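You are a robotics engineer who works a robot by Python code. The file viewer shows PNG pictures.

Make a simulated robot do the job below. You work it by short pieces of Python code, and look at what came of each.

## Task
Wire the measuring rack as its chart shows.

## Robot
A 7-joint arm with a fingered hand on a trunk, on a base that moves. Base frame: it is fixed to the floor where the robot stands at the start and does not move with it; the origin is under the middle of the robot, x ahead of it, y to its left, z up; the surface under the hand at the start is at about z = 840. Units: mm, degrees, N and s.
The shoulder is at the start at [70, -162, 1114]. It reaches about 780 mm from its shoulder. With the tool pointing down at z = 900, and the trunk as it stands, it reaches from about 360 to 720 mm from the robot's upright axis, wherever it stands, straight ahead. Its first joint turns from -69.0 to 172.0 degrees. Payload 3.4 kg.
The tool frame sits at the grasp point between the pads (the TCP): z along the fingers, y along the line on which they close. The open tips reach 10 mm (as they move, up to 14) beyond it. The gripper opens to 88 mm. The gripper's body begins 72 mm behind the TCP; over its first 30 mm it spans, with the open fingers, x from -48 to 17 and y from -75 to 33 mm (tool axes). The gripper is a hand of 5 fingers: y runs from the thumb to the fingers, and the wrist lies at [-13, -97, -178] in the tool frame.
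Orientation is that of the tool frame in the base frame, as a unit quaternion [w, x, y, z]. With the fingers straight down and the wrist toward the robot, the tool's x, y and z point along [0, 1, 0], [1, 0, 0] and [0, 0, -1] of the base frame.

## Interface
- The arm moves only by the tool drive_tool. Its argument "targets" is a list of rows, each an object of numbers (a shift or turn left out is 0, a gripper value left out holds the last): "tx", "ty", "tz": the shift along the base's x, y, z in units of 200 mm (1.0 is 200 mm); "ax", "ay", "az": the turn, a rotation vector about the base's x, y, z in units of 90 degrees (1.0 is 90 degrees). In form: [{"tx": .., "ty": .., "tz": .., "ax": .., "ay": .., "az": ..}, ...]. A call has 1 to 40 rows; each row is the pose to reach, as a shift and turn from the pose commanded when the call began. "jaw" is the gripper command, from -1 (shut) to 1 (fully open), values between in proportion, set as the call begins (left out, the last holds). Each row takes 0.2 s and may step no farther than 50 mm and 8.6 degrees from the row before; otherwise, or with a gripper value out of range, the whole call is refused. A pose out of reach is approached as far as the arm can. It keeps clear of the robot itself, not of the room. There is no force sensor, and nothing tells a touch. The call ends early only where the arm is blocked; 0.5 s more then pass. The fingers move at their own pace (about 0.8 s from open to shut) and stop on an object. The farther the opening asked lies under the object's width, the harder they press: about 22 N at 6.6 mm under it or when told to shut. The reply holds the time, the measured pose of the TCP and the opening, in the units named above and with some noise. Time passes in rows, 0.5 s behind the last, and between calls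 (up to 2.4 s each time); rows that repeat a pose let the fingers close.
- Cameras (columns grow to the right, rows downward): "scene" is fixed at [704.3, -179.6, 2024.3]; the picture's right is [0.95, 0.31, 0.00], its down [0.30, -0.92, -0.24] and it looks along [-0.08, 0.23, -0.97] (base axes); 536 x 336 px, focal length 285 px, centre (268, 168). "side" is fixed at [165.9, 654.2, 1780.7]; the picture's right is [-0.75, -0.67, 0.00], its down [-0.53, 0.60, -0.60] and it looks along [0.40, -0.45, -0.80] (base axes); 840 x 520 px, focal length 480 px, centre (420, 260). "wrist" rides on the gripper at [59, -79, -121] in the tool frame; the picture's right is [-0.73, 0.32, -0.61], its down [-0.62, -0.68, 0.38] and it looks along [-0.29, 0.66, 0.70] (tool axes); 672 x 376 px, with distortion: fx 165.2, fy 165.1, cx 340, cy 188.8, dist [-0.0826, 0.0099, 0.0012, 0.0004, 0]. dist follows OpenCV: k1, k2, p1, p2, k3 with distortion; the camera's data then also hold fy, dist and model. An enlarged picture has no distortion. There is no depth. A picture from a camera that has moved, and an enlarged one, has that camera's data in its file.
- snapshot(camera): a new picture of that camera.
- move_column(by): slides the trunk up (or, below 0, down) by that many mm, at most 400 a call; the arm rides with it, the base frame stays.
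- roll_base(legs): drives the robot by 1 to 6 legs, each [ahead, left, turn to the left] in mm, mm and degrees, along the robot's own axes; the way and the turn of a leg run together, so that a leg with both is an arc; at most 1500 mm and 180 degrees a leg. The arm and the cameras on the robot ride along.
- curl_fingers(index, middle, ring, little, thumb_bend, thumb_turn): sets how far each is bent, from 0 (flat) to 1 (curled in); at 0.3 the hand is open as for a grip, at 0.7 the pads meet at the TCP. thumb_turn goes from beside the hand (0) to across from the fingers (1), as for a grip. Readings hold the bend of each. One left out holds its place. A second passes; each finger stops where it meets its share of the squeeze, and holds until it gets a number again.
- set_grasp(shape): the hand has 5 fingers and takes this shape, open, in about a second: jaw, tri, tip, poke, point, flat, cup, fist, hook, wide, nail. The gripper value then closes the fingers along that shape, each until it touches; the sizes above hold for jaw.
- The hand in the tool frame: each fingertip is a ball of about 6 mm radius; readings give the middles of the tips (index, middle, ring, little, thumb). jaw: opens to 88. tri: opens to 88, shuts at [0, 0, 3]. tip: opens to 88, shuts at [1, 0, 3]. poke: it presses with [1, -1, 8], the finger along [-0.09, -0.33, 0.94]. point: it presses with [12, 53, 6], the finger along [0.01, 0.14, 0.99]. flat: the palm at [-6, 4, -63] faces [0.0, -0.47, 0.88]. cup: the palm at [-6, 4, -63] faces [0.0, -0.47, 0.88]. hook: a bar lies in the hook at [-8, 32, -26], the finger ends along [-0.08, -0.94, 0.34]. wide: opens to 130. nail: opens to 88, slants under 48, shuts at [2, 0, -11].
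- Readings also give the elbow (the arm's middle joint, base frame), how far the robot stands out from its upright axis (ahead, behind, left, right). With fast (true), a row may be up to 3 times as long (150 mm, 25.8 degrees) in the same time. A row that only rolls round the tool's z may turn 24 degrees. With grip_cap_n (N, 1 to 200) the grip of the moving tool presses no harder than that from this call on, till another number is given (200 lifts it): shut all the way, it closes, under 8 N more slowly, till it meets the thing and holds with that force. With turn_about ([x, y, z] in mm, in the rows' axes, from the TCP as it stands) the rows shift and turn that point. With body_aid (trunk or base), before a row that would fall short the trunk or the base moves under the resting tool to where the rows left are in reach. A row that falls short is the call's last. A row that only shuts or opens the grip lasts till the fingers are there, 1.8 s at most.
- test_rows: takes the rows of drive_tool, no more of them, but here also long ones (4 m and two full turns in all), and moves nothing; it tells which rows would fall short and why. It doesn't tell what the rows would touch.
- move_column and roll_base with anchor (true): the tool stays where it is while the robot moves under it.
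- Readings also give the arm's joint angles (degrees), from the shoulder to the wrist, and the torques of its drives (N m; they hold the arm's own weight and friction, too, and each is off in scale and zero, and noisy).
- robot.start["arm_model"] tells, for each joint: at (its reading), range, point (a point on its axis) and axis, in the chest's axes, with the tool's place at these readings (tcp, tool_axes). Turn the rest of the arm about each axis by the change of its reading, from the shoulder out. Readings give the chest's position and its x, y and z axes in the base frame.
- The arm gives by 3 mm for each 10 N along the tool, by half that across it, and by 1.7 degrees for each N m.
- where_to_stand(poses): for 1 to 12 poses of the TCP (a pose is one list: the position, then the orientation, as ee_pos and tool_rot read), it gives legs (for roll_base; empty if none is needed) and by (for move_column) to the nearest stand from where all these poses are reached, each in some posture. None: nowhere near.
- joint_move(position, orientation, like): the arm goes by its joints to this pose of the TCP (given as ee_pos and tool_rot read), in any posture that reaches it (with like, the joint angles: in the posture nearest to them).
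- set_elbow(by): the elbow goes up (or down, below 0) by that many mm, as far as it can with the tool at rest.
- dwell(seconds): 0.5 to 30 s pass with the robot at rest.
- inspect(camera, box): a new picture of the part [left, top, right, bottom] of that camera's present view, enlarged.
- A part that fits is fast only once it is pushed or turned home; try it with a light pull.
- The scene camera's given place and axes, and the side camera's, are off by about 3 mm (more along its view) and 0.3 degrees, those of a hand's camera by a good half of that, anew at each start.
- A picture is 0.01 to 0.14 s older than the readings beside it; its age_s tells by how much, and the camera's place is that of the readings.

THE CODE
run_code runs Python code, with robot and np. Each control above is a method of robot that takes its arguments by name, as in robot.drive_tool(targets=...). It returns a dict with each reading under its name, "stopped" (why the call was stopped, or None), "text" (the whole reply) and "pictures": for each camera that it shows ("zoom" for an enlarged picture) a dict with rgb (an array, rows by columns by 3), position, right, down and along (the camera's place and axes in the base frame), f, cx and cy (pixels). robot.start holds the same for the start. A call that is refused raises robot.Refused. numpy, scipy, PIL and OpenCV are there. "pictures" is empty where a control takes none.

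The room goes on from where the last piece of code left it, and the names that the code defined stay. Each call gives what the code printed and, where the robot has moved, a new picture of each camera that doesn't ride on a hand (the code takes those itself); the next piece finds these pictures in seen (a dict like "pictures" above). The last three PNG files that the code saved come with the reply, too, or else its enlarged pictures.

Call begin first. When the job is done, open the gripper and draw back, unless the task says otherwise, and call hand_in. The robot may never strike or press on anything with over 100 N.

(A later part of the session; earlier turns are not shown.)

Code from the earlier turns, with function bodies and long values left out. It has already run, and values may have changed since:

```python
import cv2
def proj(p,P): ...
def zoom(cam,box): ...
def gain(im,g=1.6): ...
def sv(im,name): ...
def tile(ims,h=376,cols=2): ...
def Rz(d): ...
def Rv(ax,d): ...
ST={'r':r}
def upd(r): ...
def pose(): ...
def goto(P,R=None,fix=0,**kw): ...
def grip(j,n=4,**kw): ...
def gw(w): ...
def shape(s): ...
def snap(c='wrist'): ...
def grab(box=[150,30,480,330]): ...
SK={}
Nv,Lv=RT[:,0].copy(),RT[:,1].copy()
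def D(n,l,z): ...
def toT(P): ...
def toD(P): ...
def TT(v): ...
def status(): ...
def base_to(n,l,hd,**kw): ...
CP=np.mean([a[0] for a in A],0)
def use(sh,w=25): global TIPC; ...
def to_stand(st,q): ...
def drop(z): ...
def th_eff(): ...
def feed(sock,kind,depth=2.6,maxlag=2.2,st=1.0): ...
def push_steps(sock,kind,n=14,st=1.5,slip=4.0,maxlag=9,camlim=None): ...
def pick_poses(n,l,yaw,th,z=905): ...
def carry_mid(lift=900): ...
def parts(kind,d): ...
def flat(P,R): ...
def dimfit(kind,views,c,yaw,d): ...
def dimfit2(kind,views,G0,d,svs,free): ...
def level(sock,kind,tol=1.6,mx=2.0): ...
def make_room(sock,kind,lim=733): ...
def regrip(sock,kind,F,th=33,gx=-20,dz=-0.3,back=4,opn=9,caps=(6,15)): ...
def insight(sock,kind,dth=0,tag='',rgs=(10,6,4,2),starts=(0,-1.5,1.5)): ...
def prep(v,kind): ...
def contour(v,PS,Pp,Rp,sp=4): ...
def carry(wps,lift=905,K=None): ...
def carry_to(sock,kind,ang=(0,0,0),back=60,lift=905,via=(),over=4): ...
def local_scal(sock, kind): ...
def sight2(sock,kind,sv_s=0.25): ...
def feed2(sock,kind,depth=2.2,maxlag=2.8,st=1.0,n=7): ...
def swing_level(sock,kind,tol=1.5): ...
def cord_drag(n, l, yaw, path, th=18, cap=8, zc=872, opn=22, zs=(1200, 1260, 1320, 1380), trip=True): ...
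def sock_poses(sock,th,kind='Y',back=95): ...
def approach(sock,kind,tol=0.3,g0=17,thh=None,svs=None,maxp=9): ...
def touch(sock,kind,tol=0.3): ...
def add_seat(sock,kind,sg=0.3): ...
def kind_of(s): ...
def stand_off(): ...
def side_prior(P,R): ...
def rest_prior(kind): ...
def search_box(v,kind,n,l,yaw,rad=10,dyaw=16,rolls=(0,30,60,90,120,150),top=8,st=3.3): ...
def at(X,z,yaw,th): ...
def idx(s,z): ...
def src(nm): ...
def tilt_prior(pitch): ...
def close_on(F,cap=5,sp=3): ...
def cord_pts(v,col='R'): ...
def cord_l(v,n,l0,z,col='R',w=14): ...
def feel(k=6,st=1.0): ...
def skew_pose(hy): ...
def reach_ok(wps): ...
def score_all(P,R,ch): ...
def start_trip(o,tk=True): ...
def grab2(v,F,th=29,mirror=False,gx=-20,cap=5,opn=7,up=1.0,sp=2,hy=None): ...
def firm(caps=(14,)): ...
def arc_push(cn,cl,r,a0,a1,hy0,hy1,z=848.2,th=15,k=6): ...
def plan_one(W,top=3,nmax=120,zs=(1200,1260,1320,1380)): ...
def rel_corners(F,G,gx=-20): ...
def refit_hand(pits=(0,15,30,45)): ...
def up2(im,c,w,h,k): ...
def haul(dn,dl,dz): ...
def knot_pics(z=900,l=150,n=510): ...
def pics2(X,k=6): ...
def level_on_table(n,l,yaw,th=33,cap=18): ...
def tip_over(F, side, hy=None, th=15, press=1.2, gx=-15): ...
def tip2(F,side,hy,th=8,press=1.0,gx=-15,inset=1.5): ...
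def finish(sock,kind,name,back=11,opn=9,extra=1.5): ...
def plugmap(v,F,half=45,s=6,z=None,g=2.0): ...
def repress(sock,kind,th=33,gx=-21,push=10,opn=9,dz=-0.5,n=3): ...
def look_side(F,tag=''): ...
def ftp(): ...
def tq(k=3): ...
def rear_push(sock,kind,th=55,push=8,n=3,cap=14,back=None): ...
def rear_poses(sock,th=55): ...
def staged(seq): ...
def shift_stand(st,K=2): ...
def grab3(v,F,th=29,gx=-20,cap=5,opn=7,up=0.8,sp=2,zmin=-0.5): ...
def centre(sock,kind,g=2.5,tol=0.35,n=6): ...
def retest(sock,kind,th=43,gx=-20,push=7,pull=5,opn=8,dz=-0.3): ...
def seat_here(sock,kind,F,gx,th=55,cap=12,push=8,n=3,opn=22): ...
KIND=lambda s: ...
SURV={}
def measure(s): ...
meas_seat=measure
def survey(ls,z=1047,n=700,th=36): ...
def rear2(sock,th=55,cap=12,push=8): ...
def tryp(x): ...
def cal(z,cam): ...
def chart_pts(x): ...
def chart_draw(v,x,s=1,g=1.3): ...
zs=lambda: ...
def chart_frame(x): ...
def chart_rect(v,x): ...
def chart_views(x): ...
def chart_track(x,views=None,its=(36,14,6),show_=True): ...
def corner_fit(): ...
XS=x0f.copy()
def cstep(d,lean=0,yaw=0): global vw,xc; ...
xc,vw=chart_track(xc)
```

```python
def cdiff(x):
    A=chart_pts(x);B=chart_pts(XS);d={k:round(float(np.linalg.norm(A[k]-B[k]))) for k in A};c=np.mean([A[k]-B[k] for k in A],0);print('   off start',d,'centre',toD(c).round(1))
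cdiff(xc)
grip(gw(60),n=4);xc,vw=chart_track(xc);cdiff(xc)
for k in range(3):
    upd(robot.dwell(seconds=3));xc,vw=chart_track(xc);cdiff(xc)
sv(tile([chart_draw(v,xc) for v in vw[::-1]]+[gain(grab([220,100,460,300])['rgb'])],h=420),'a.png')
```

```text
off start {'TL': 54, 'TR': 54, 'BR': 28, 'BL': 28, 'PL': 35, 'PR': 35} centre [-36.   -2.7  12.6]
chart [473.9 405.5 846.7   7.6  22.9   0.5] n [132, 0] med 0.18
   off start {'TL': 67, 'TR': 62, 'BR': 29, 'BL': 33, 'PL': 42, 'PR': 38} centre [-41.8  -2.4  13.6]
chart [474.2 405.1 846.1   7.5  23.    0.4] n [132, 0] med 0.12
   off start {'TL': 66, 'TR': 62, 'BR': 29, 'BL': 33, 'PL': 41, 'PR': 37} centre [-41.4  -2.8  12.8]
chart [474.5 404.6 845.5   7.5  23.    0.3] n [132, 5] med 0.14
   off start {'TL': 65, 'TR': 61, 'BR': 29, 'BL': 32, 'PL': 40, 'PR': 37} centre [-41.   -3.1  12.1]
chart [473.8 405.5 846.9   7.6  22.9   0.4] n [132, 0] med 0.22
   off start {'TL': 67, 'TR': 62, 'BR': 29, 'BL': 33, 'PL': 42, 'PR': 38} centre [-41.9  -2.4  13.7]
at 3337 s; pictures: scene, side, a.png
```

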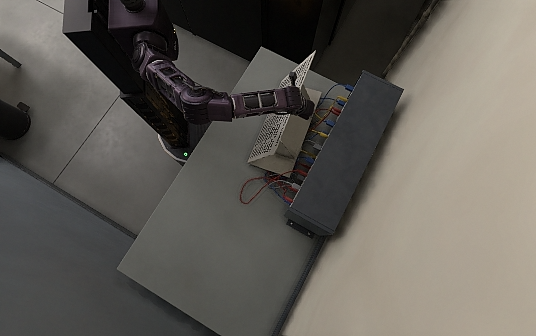

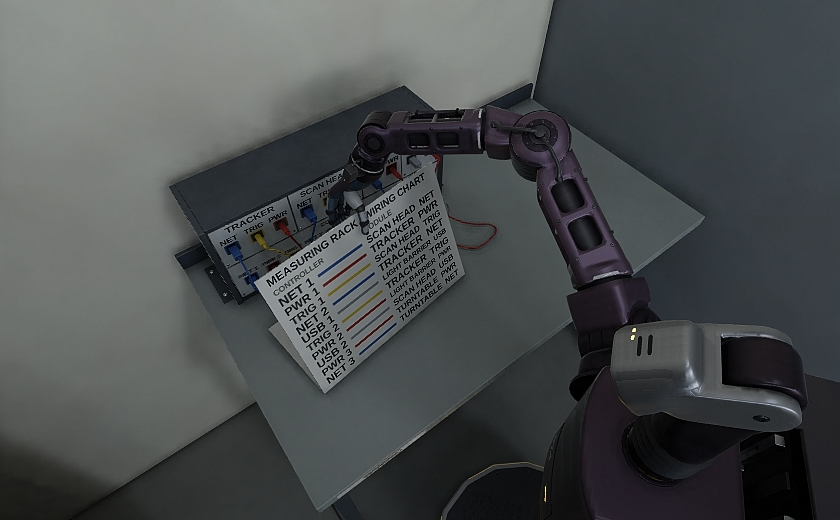

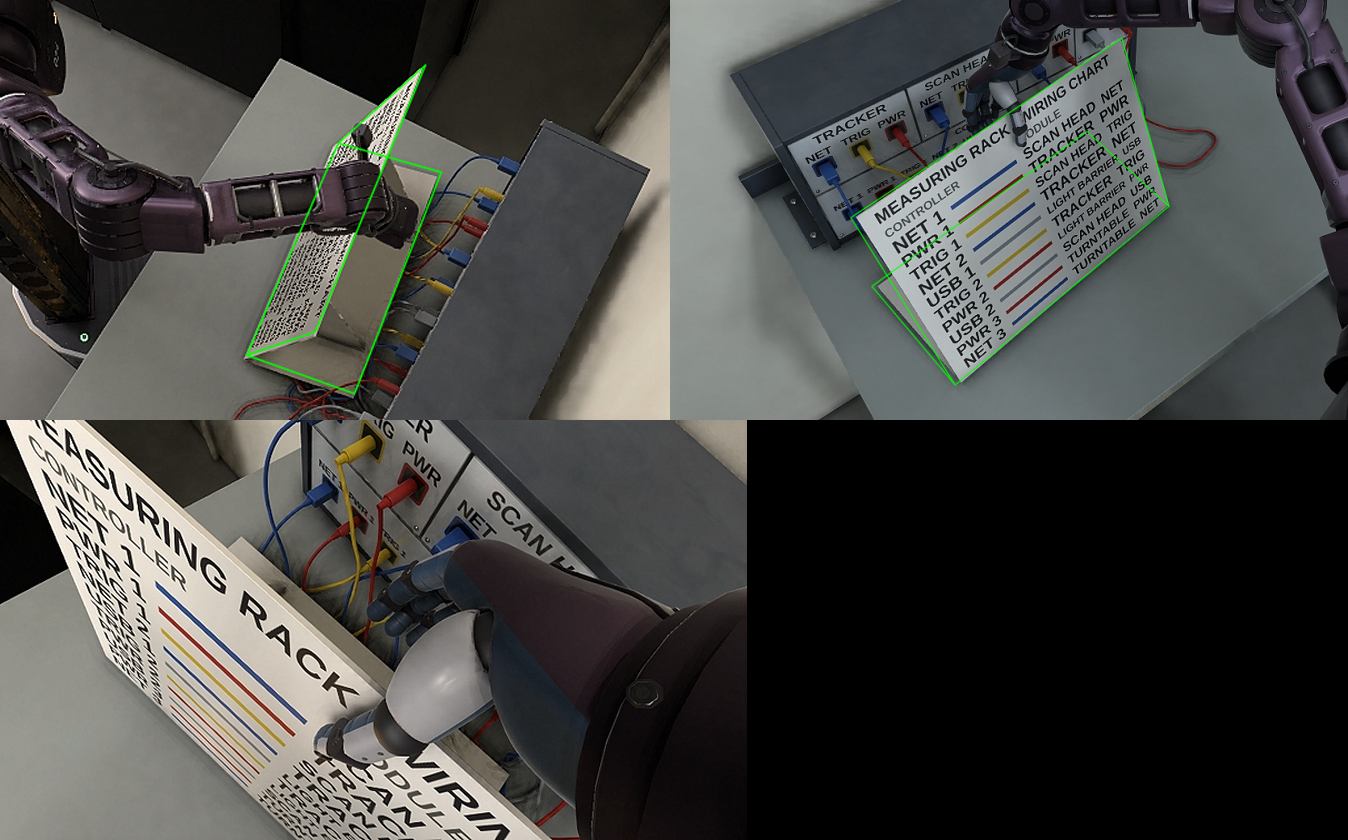

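```python
p,R=pose();goto(p+D(-14,0,4),R,step=3);upd(robot.dwell(seconds=2));xc,vw=chart_track(xc);cdiff(xc)
za=zoom('scene',[235,150,325,215]);zb=zoom('side',[225,270,345,400])
sv(tile([gain(za['rgb'],2.0),gain(zb['rgb'],2.0),gain(grab([220,100,460,300])['rgb'])],h=480),'a.png')
```

```text
chart [473.8 405.5 846.9   7.6  22.9   0.5] n [132, 0] med 0.21
   off start {'TL': 67, 'TR': 62, 'BR': 29, 'BL': 33, 'PL': 42, 'PR': 38} centre [-41.9  -2.3  13.7]
at 3340 s; pictures: scene, side, a.png
```

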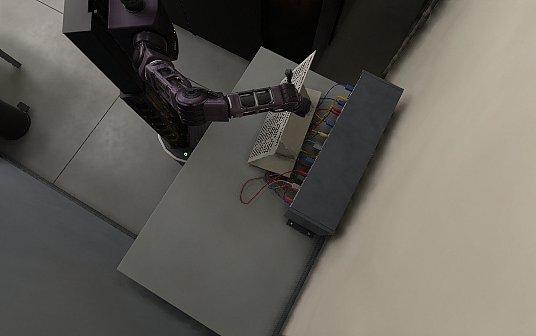

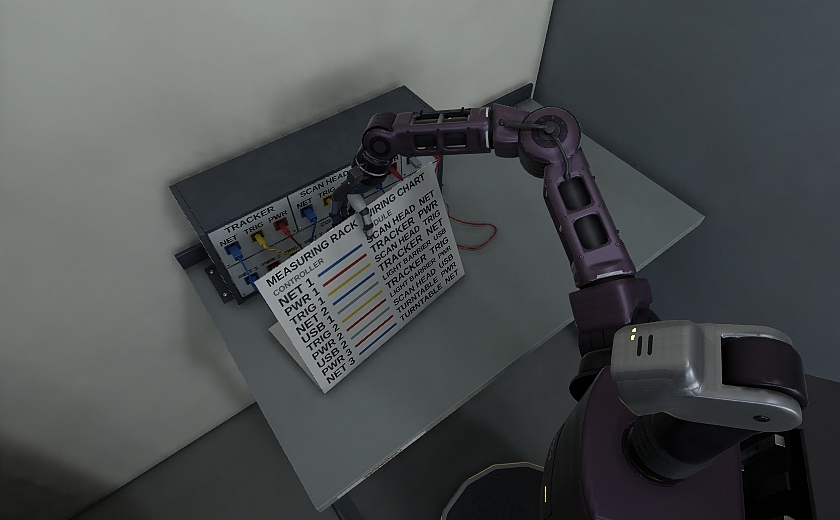

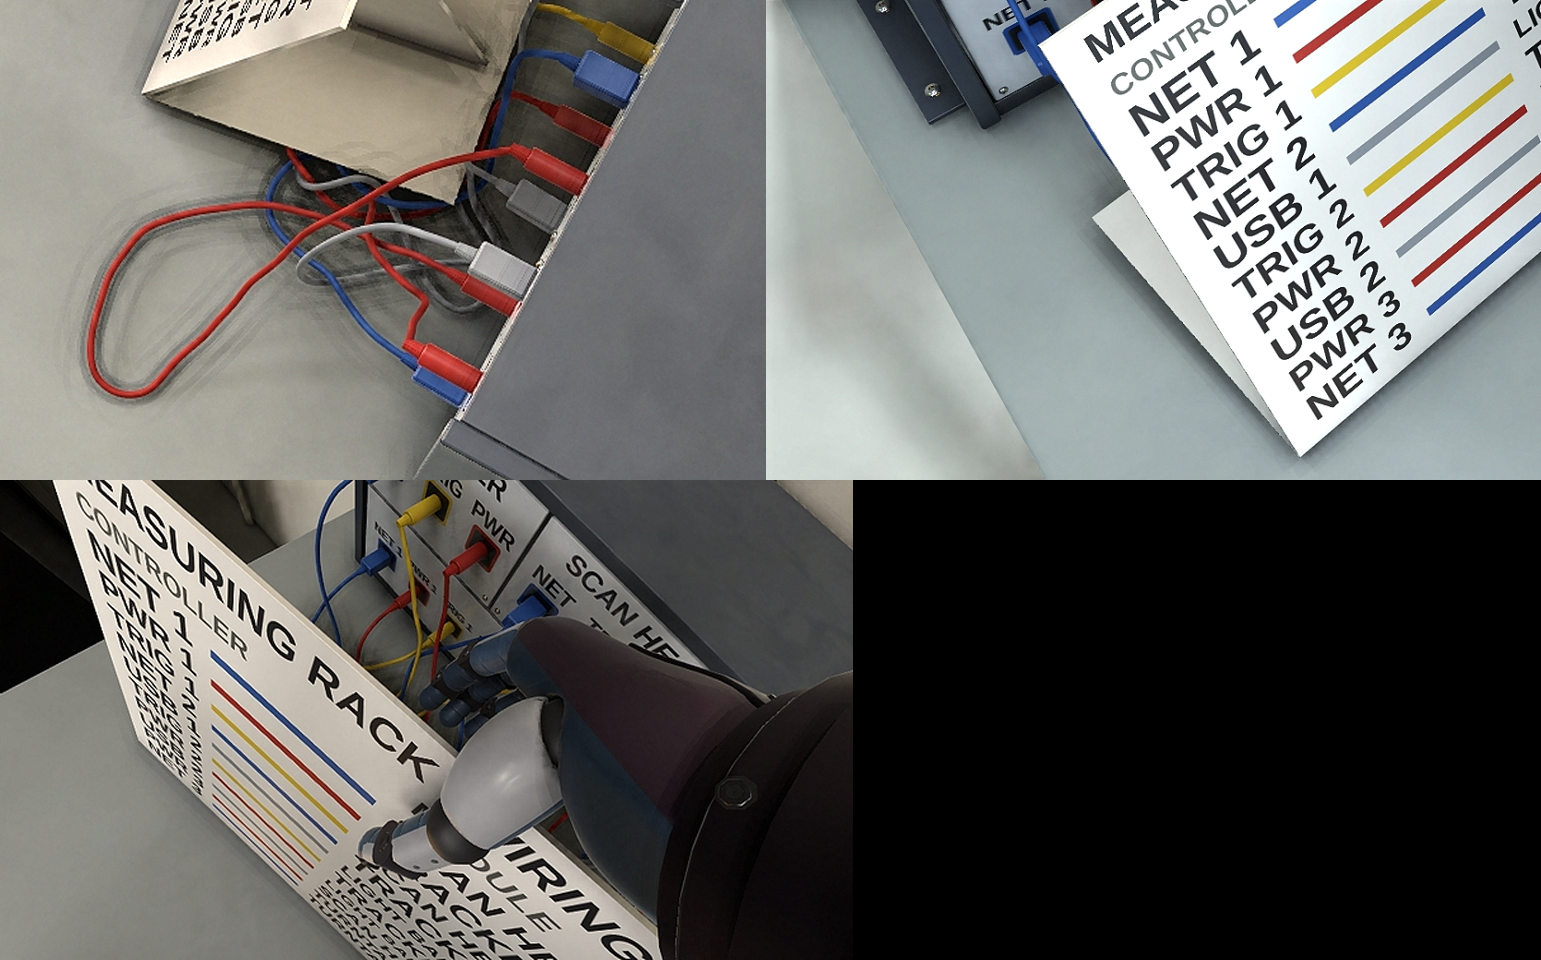

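```python
H,R_=chart_frame(xc);G=H+R_[:,2]*262+R_[:,0]*2;p,R=pose();e=toD(G-p);print(e.round(1))
goto(p+D(e[0],0,e[2]),R,step=3);grip(gw(30),n=3);grip(-1,n=6,grip_cap_n=6);grip(-1,n=6,grip_cap_n=200);xc,vw=chart_track(xc)
cstep((0,0,24),lean=-2)
cstep((25,0,-1),yaw=-2)
cstep((14,0,-2),yaw=-1)
sv(tile([chart_draw(v,xc) for v in vw[::-1]],h=480),'a.png')
```

```text
[-8.4  2.2  2.8]
chart [474.8 404.  845.7   8.9  23.1   0.3] n [131, 0] med 0.16
chart [471.  410.7 870.    9.5  24.    2.4] n [131, 1] med 0.11
   tcp [ 578.  415. 1110.] PR [689. 230. 882.] PL [627. 646. 898.] tq [13.19, 8.44, 5.99, -1.95]
chart [481.  412.6 874.5   7.4  27.7   2.5] n [131, 17] med 0.12
   tcp [ 603.  415. 1108.] PR [692. 224. 874.] PL [647. 641. 890.] tq [13.75, 7.53, 5.03, -2.12]
chart [485.6 415.9 879.8   6.4  29.4   2.7] n [132, 31] med 0.34
   tcp [ 616.  416. 1108.] PR [693. 224. 873.] PL [656. 642. 890.] tq [13.38, 6.91, 4.66, -2.37]
at 3352 s; pictures: scene, side, a.png
```

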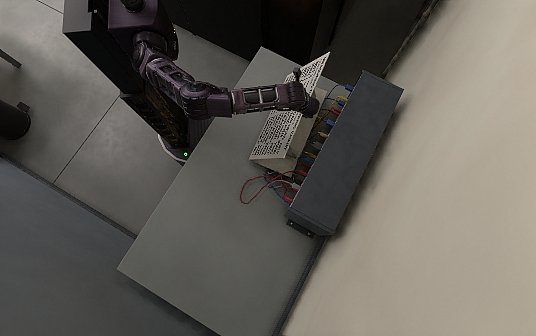

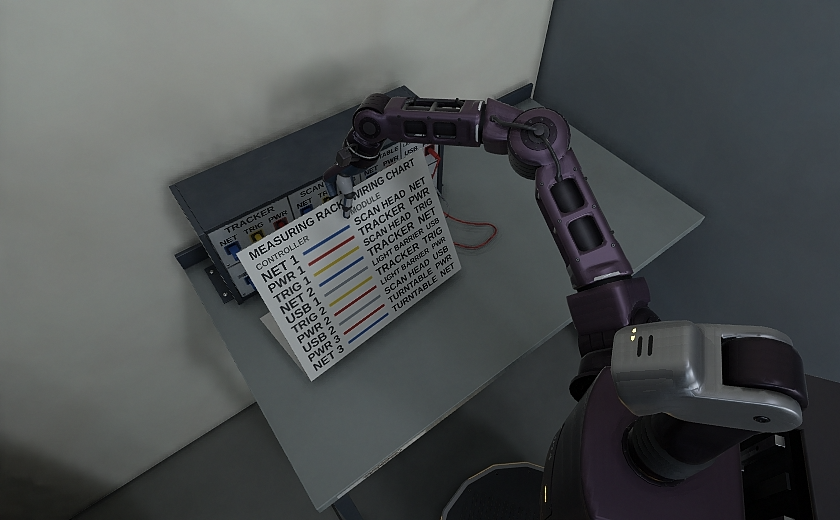

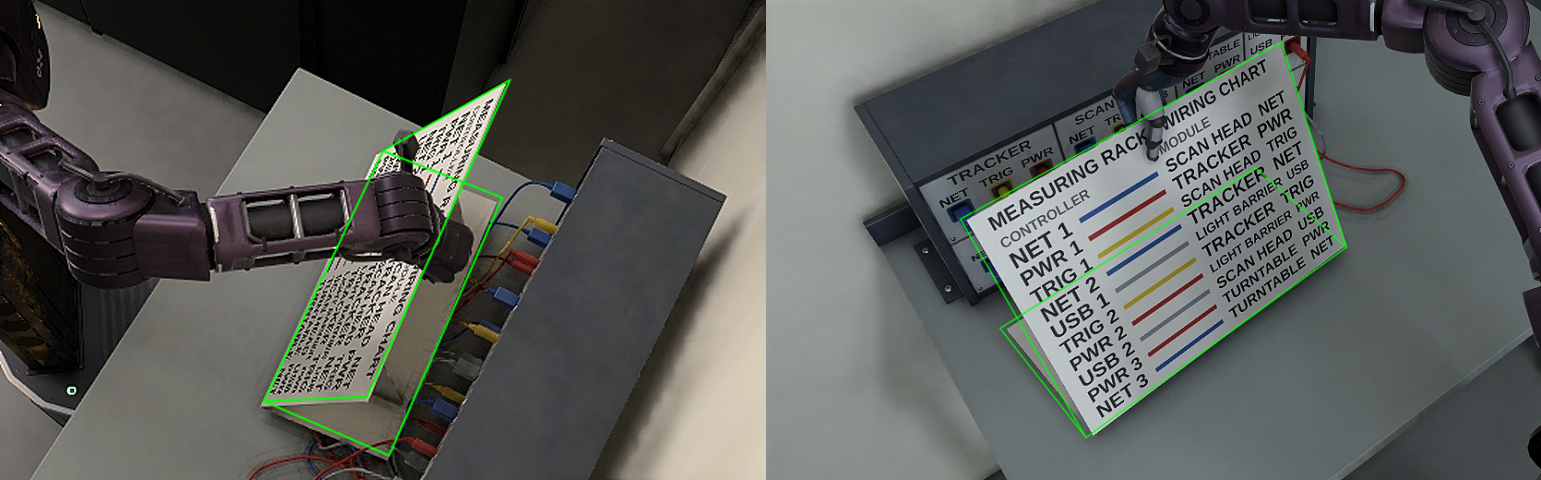

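```python
cstep((4,0,-3),yaw=-4,lean=-1)
cstep((3,-2,-6),yaw=-3,lean=-1)
cstep((-3,0,-8),yaw=-1)
sv(tile([chart_draw(v,xc) for v in vw[::-1]],h=480),'a.png')
```

```text
chart [488.6 417.3 877.    5.1  29.7   2.5] n [131, 40] med 0.38
   tcp [ 620.  416. 1105.] PR [692. 221. 870.] PL [664. 640. 886.] tq [14.09, 5.77, 4.27, -2.11]
chart [493.6 419.7 870.9   3.8  29.    3. ] n [131, 45] med 0.39
   tcp [ 622.  412. 1101.] PR [692. 218. 865.] PL [675. 637. 884.] tq [11.96, 6.87, 4.18, -2.28]
chart [494.6 417.7 861.7   3.2  28.2   2. ] n [131, 41] med 0.39
   tcp [ 620.  413. 1091.] PR [693. 215. 861.] PL [676. 635. 874.] tq [11.32, 5.58, 3.57, -1.99]
at 3356 s; pictures: scene, side, a.png
```

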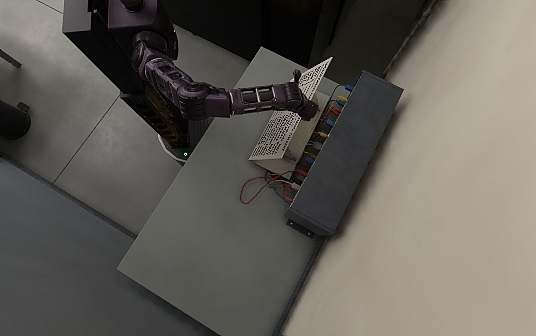

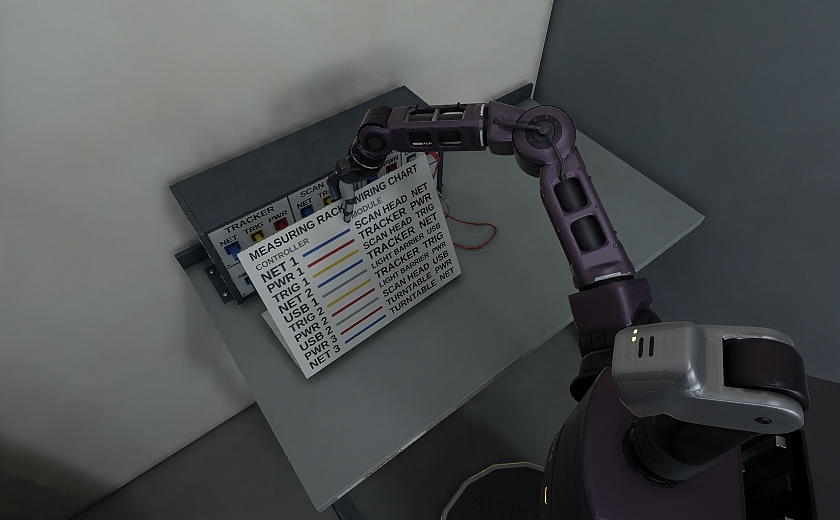

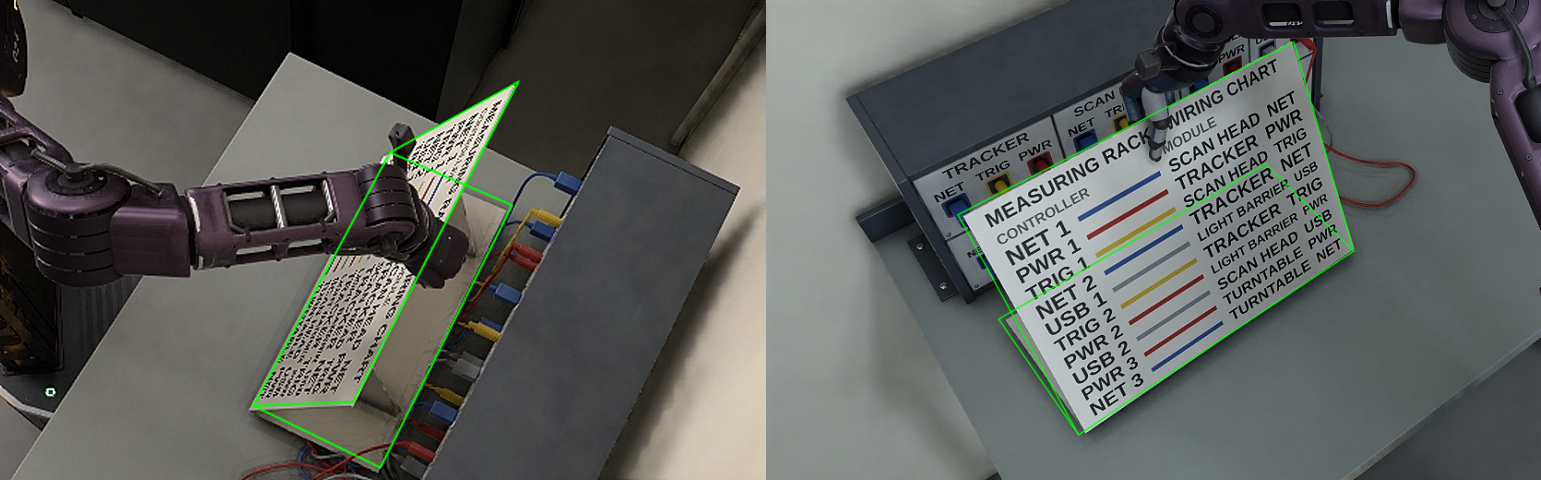

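```python
cstep((-4,0,-7),yaw=-0.5)
cstep((-5,0,-3),lean=1)
cstep((-4,0,0),yaw=1.5,lean=1)
for w in (6,14,30,56):
    grip(gw(w),n=4);xc,vw=chart_track(xc);cdiff(xc)
upd(robot.dwell(seconds=3));xc,vw=chart_track(xc);cdiff(xc)
sv(tile([chart_draw(v,xc) for v in vw[::-1]]+[gain(grab([220,100,460,300])['rgb'])],h=420),'a.png')
```

```text
chart [495.5 417.2 852.9   2.2  26.9   1.4] n [131, 34] med 0.34
   tcp [ 615.  413. 1085.] PR [691. 212. 858.] PL [679. 632. 868.] tq [9.86, 5.69, 2.29, -1.59]
chart [494.6 417.3 848.5   1.6  26.2   1.2] n [131, 28] med 0.34
   tcp [ 610.  413. 1084.] PR [688. 211. 857.] PL [680. 631. 865.] tq [9.67, 5.0, 2.53, -1.28]
chart [493.8 417.5 846.4   1.4  25.6   1. ] n [131, 22] med 0.2
   tcp [ 607.  413. 1082.] PR [687. 210. 858.] PL [680. 630. 865.] tq [9.05, 5.27, 2.55, -1.14]
chart [489.7 416.5 849.9   1.3  26.1   0.4] n [132, 17] med 0.24
   off start {'TL': 17, 'TR': 53, 'BR': 37, 'BL': 13, 'PL': 20, 'PR': 40} centre [-20.   -2.2  11. ]
chart [488.6 416.4 849.3   1.7  25.6   0.3] n [132, 12] med 0.21
   off start {'TL': 20, 'TR': 55, 'BR': 37, 'BL': 12, 'PL': 19, 'PR': 40} centre [-22.   -1.6  11.3]
chart [485.6 416.1 847.    2.3  23.8   0.2] n [132, 1] med 0.16
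   off start {'TL': 32, 'TR': 65, 'BR': 37, 'BL': 11, 'PL': 22, 'PR': 43} centre [-28.   -0.7  12.3]
chart [483.5 415.9 846.8   2.6  23.2   0.3] n [132, 0] med 0.21
   off start {'TL': 38, 'TR': 69, 'BR': 38, 'BL': 11, 'PL': 24, 'PR': 44} centre [-31.2  -0.6  13.2]
chart [483.4 415.9 847.    2.5  23.1   0.3] n [132, 0] med 0.16
   off start {'TL': 39, 'TR': 69, 'BR': 38, 'BL': 11, 'PL': 24, 'PR': 45} centre [-31.3  -0.6  13.4]
at 3367 s; pictures: scene, side, a.png
```

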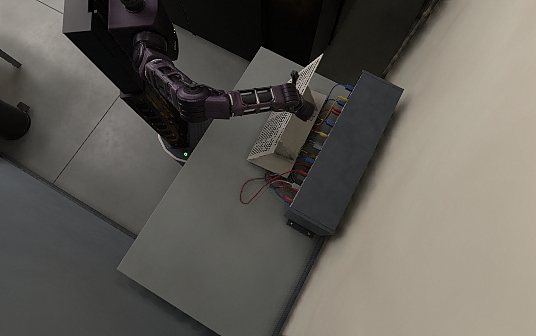

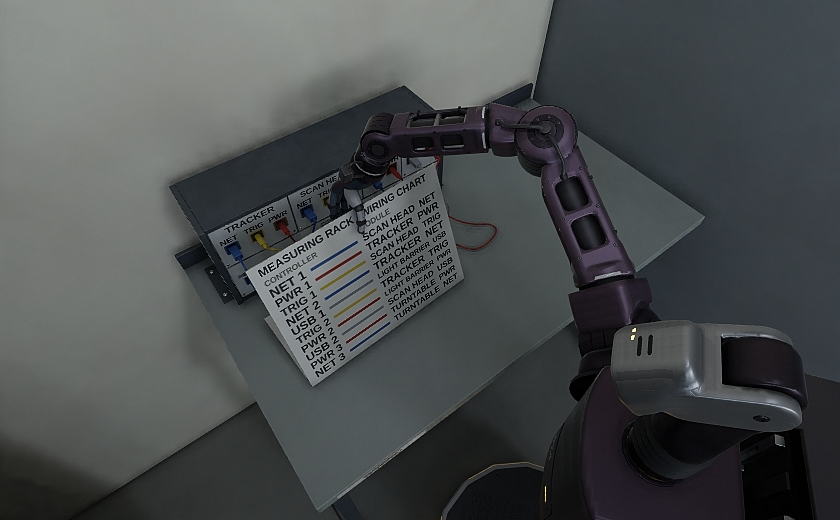

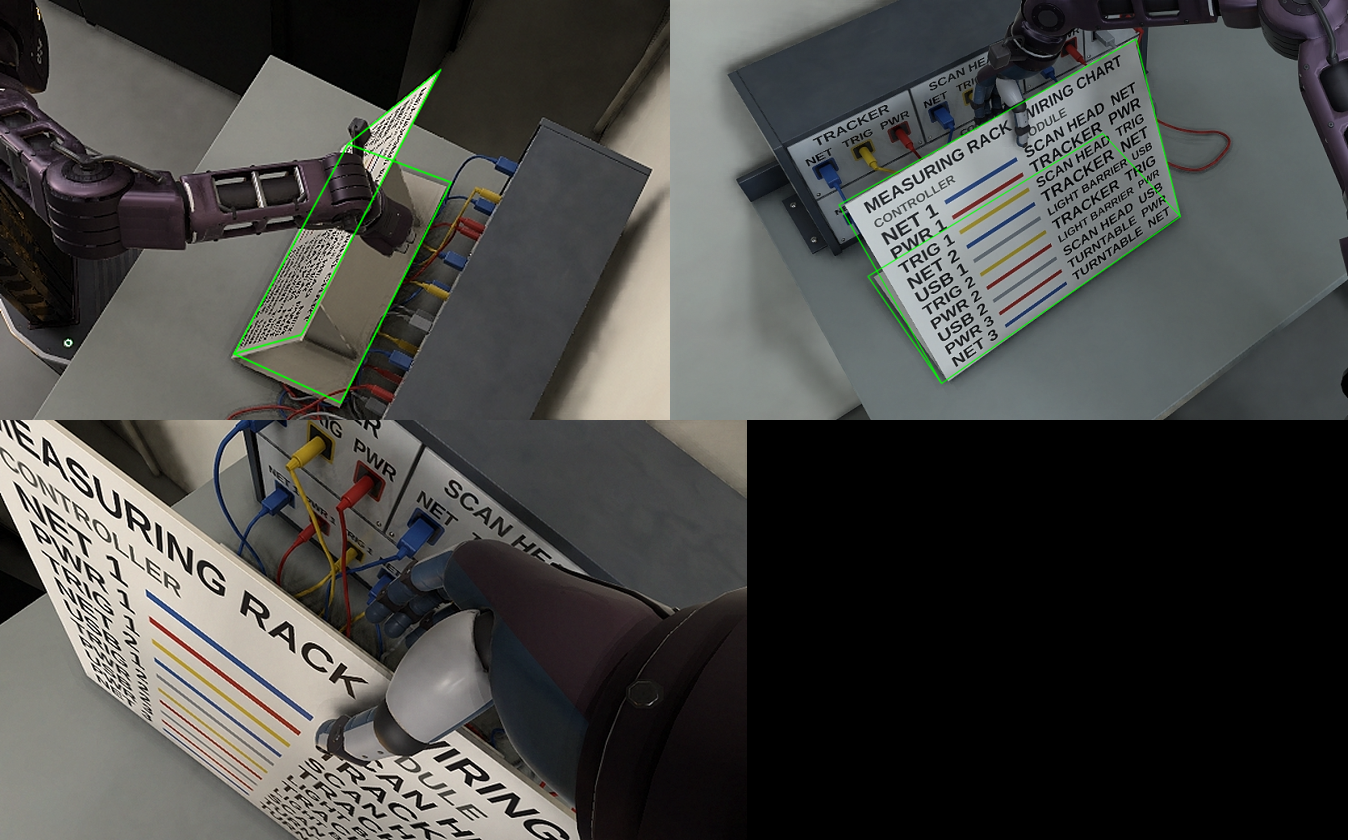

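```python
p,R=pose();goto(p+D(-12,0,4),R,step=3);xc,vw=chart_track(xc)
p,R=pose();goto(p+D(22,0,50),R,step=5);goto(p+D(30,0,85),R,step=10);status()
xc,vw=chart_track(xc);cdiff(xc)
def cpoints(x):
    A=chart_pts(x);return dict(hinge=(A['BL']+A['BR'])/2,plate=(A['BL']+A['BR']+A['PL']+A['PR'])/4,board=(A['BL']+A['BR']+A['TL']+A['TR'])/4,box=np.mean(list(A.values()),0))
print({k:round(float(np.linalg.norm(cpoints(xc)[k]-cpoints(XS)[k])),1) for k in cpoints(xc)})
upd(robot.dwell(seconds=20));xc,vw=chart_track(xc);cdiff(xc)
w=snap();sv(gain(w['rgb']),'a.png')
```

```text
chart [483.5 415.9 847.    2.5  23.1   0.3] n [132, 3] med 0.2
t 3371.8 tcp [ 625.6  415.2 1173.8] grip 56.0 q [-46, 135, 39, 59, 130, -68, 31] base [-38. 361.  36.] chest 1191 elbow [ 376.  200. 1334.]
chart [484.1 415.6 845.1   2.7  23.3   0.5] n [130, 10] med 0.1
   off start {'TL': 37, 'TR': 67, 'BR': 37, 'BL': 11, 'PL': 22, 'PR': 42} centre [-30.3  -1.1  11.2]
{'hinge': 22.4, 'plate': 23.0, 'board': 35.6, 'box': 32.3}
chart [484.3 415.3 844.9   2.6  23.4   0.4] n [131, 9] med 0.11
   off start {'TL': 36, 'TR': 67, 'BR': 37, 'BL': 10, 'PL': 22, 'PR': 42} centre [-30.   -1.3  10.9]
at 3392 s; pictures: scene, side, a.png
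```

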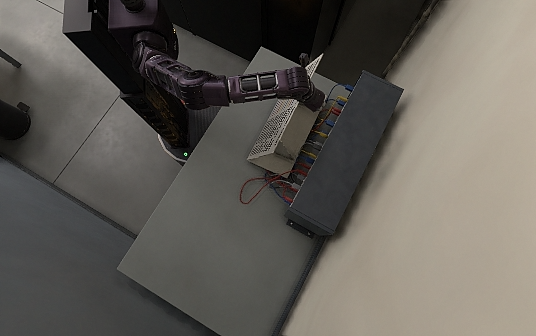

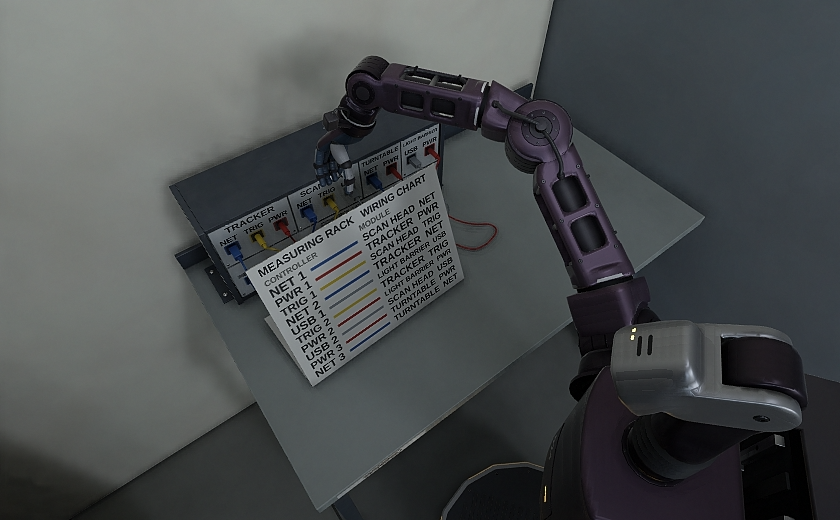

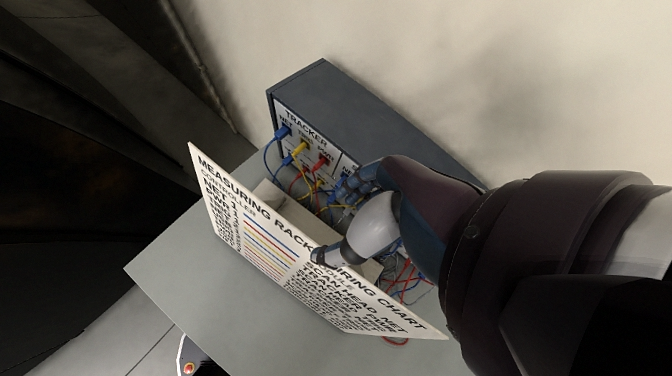

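```python
base_to(40,361,35.7);use('nail',30);status()
p,R=pose();print('cam',toT(p+R@CP).round())
SURV0={k:list(x) for k,x in SURV.items()};SURV.clear();IMS={}
def survey2():
    p,R=pose();c=toT(p+R@CP)
    for s,(n_,l_,z_) in SK.items():
        if -70<=l_-c[1]<=110:
            try:
                v,G=meas_seat(s)
                if s not in IMS or G['info'][0][0]>IMS[s][0]: IMS[s]=(G['info'][0][0],v,G)
            except Exception as e: print(s,'fail',type(e).__name__,e)
for l in (440,361,280,200,120,40,-30):
    r=base_to(40,l,35.7)
    if r and r['stopped']: print(r['text'][:200]);break
    survey2()
for s in SK: print(s,[(float(a),b,c,d) for a,b,c,d in SURV.get(s,[])])
status();sv(np.zeros((10,10,3),np.uint8),'a.png')
```

```text
t 3396.7 tcp [ 705.3  415.5 1171.7] grip 30.2 q [-46, 134, 39, 59, 130, -68, 31] base [ 41. 358.  36.] chest 1191 elbow [ 456.  202. 1333.]
cam [ 670.  424. 1325.]
TR_NET [(0.19, [0.2, 1.1], 112, 27)]
TR_TRIG [(0.08, [0.1, 3.3], 108, 28)]
TR_PWR [(0.22, [0.2, 2.0], 59, 16), (0.08, [-0.7, 4.3], 107, 27)]
SH_NET [(0.5, [0.0, -0.0], 0, 9), (0.14, [0.1, 0.5], 75, 20), (0.1, [0.1, 0.2], 99, 27)]
SH_TRIG [(0.28, [0.2, 0.8], 33, 14), (0.18, [0.1, 0.6], 108, 24)]
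SH_USB [(0.31, [0.2, 2.3], 86, 16), (0.38, [0.5, 1.1], 95, 28)]
TT_NET [(0.5, [0.0, -0.0], 0, 8), (0.34, [0.8, 2.9], 104, 19), (0.47, [0.6, 2.8], 112, 29)]
TT_PWR [(0.73, [-0.2, 0.5], 19, 14), (0.38, [-0.3, 4.6], 113, 29)]
LB_USB [(0.07, [-0.8, -0.0], 56, 15), (0.1, [0.2, -0.0], 104, 23)]
LB_PWR [(0.13, [-0.4, 4.4], 108, 17), (0.18, [-0.6, 2.3], 111, 15)]
NET1 [(0.14, [-0.1, 1.7], 100, 28)]
PWR1 [(0.77, [-0.0, 1.8], 98, 19)]
TRIG1 [(0.06, [0.0, 0.1], 62, 10), (0.39, [-0.5, 2.4], 94, 22)]
NET2 [(0.5, [0.0, -0.0], 0, 4), (-0.27, [0.2, -1.0], 80, 17), (-0.46, [-0.2, 1.3], 89, 25)]
USB1 [(0.5, [0.0, -0.0], 0, 10), (0.39, [-0.7, -0.1], 80, 19)]
TRIG2 [(0.1, [0.4, 0.1], 37, 11), (0.13, [0.4, 1.0], 108, 24)]
PWR2 [(0.5, [0.0, -0.0], 0, 5), (0.26, [0.9, 0.2], 46, 18), (0.06, [0.6, 2.3], 110, 27)]
USB2 [(0.5, [0.0, -0.0], 0, 11), (0.61, [-3.8, 0.8], 90, 21)]
PWR3 [(0.01, [0.2, 2.2], 108, 14), (-0.15, [0.5, 1.7], 94, 20)]
NET3 [(0.5, [0.0, -0.0], 0, 7), (0.21, [-1.8, -0.4], 69, 13), (0.43, [-2.7, -0.2], 107, 8)]
t 3408.6 tcp [ 707.    29.2 1172.2] grip 30.2 q [-46, 134, 39, 59, 130, -68, 31] base [ 42. -32.  36.] chest 1190 elbow [ 458. -185. 1333.]
at 3409 s; pictures: scene, side, a.png
```

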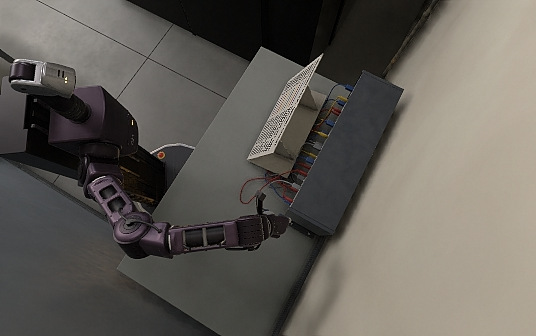

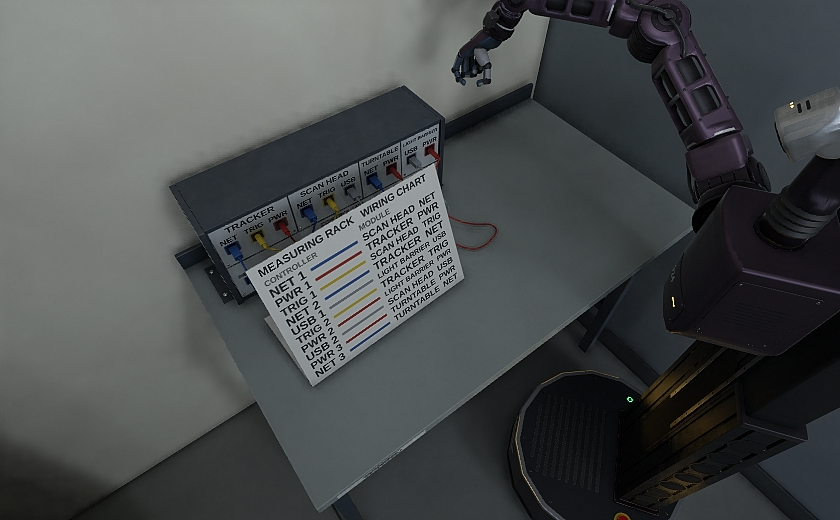

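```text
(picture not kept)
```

```python
def cropp(s):
    _,v,G=IMS[s];c=TT(SK[s])-Nv*12;u=proj(v,c);r=int(np.linalg.norm(proj(v,c+Lv*30)-u));im=gain(np.asarray(v['rgb']),2.2);im=np.pad(im,((200,200),(200,200),(0,0)))
    a=im[int(u[1])+200-r:int(u[1])+200+r,int(u[0])+200-r:int(u[0])+200+r];a=cv2.resize(a,(260,260),interpolation=cv2.INTER_CUBIC);cv2.putText(a,s,(4,16),0,0.55,(0,255,0),1);return a
sv(tile([cropp(s) for s in SK],h=260,cols=5),'a.png')
```

```text
at 3409 s; pictures: a.png
```

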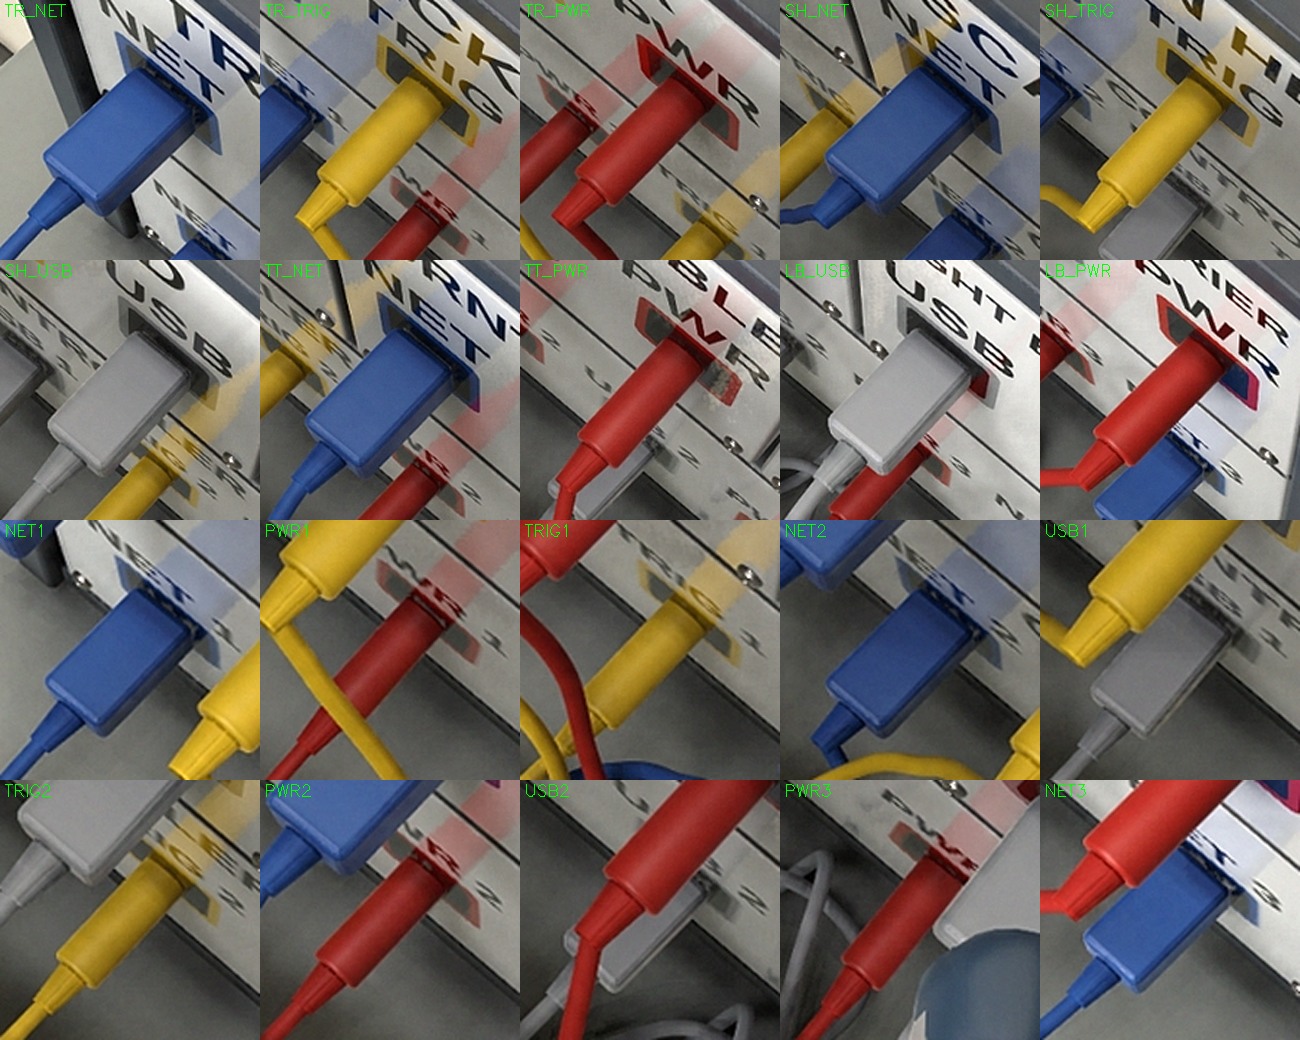

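```python
r=base_to(-330,-32,35.7);print(r['stopped'])
shape('jaw');grip(1,n=4,grip_cap_n=200);upd(robot.dwell(seconds=10));status()
xc,vw=chart_track(xc);print({k:round(float(np.linalg.norm(cpoints(xc)[k]-cpoints(XS)[k])),1) for k in cpoints(xc)})
sv(cv2.resize(gain(zoom('scene',[225,40,425,250])['rgb'],1.6),None,fx=1.5,fy=1.5,interpolation=cv2.INTER_CUBIC),'a.png')
```

```text
None
t 3423.3 tcp [ 336.7   27.3 1172.7] grip 81.9 q [-46, 134, 39, 59, 130, -68, 31] base [-331.  -29.   35.] chest 1190 elbow [  86. -182. 1336.]
chart [483.6 415.9 845.9   2.8  23.3   0.5] n [130, 13] med 0.08
{'hinge': 23.0, 'plate': 23.9, 'board': 36.4, 'box': 33.2}
at 3423 s; pictures: scene, side, a.png
```

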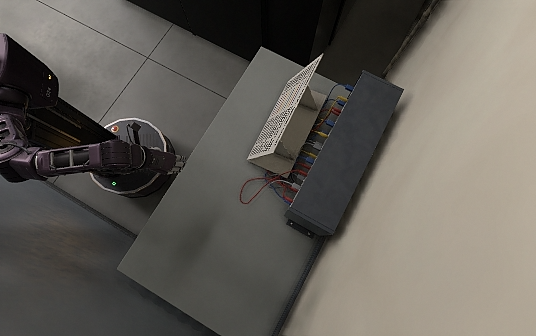

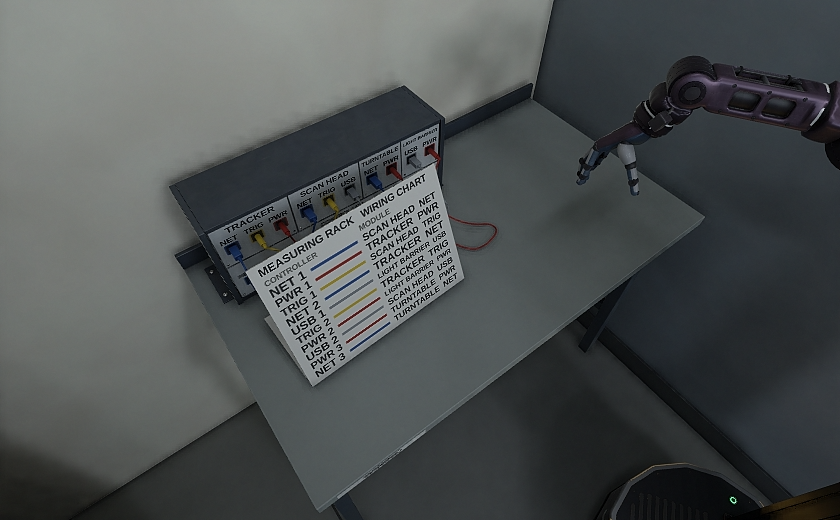

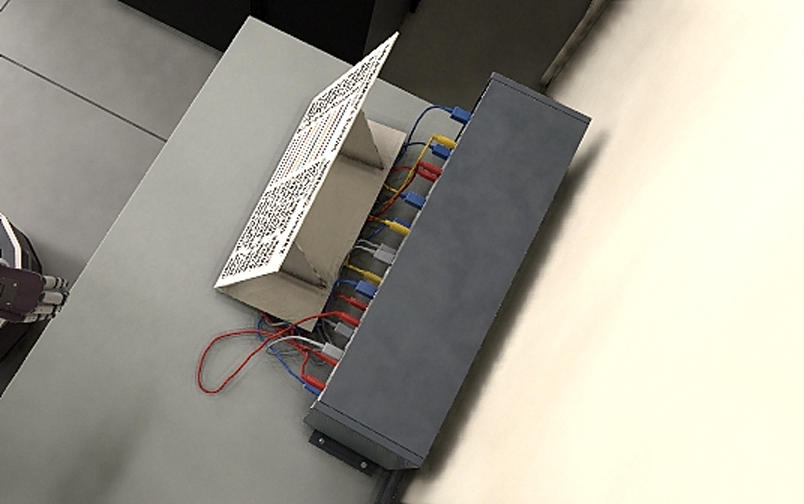

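Request:
hand_in()

```text
Handed in.
```

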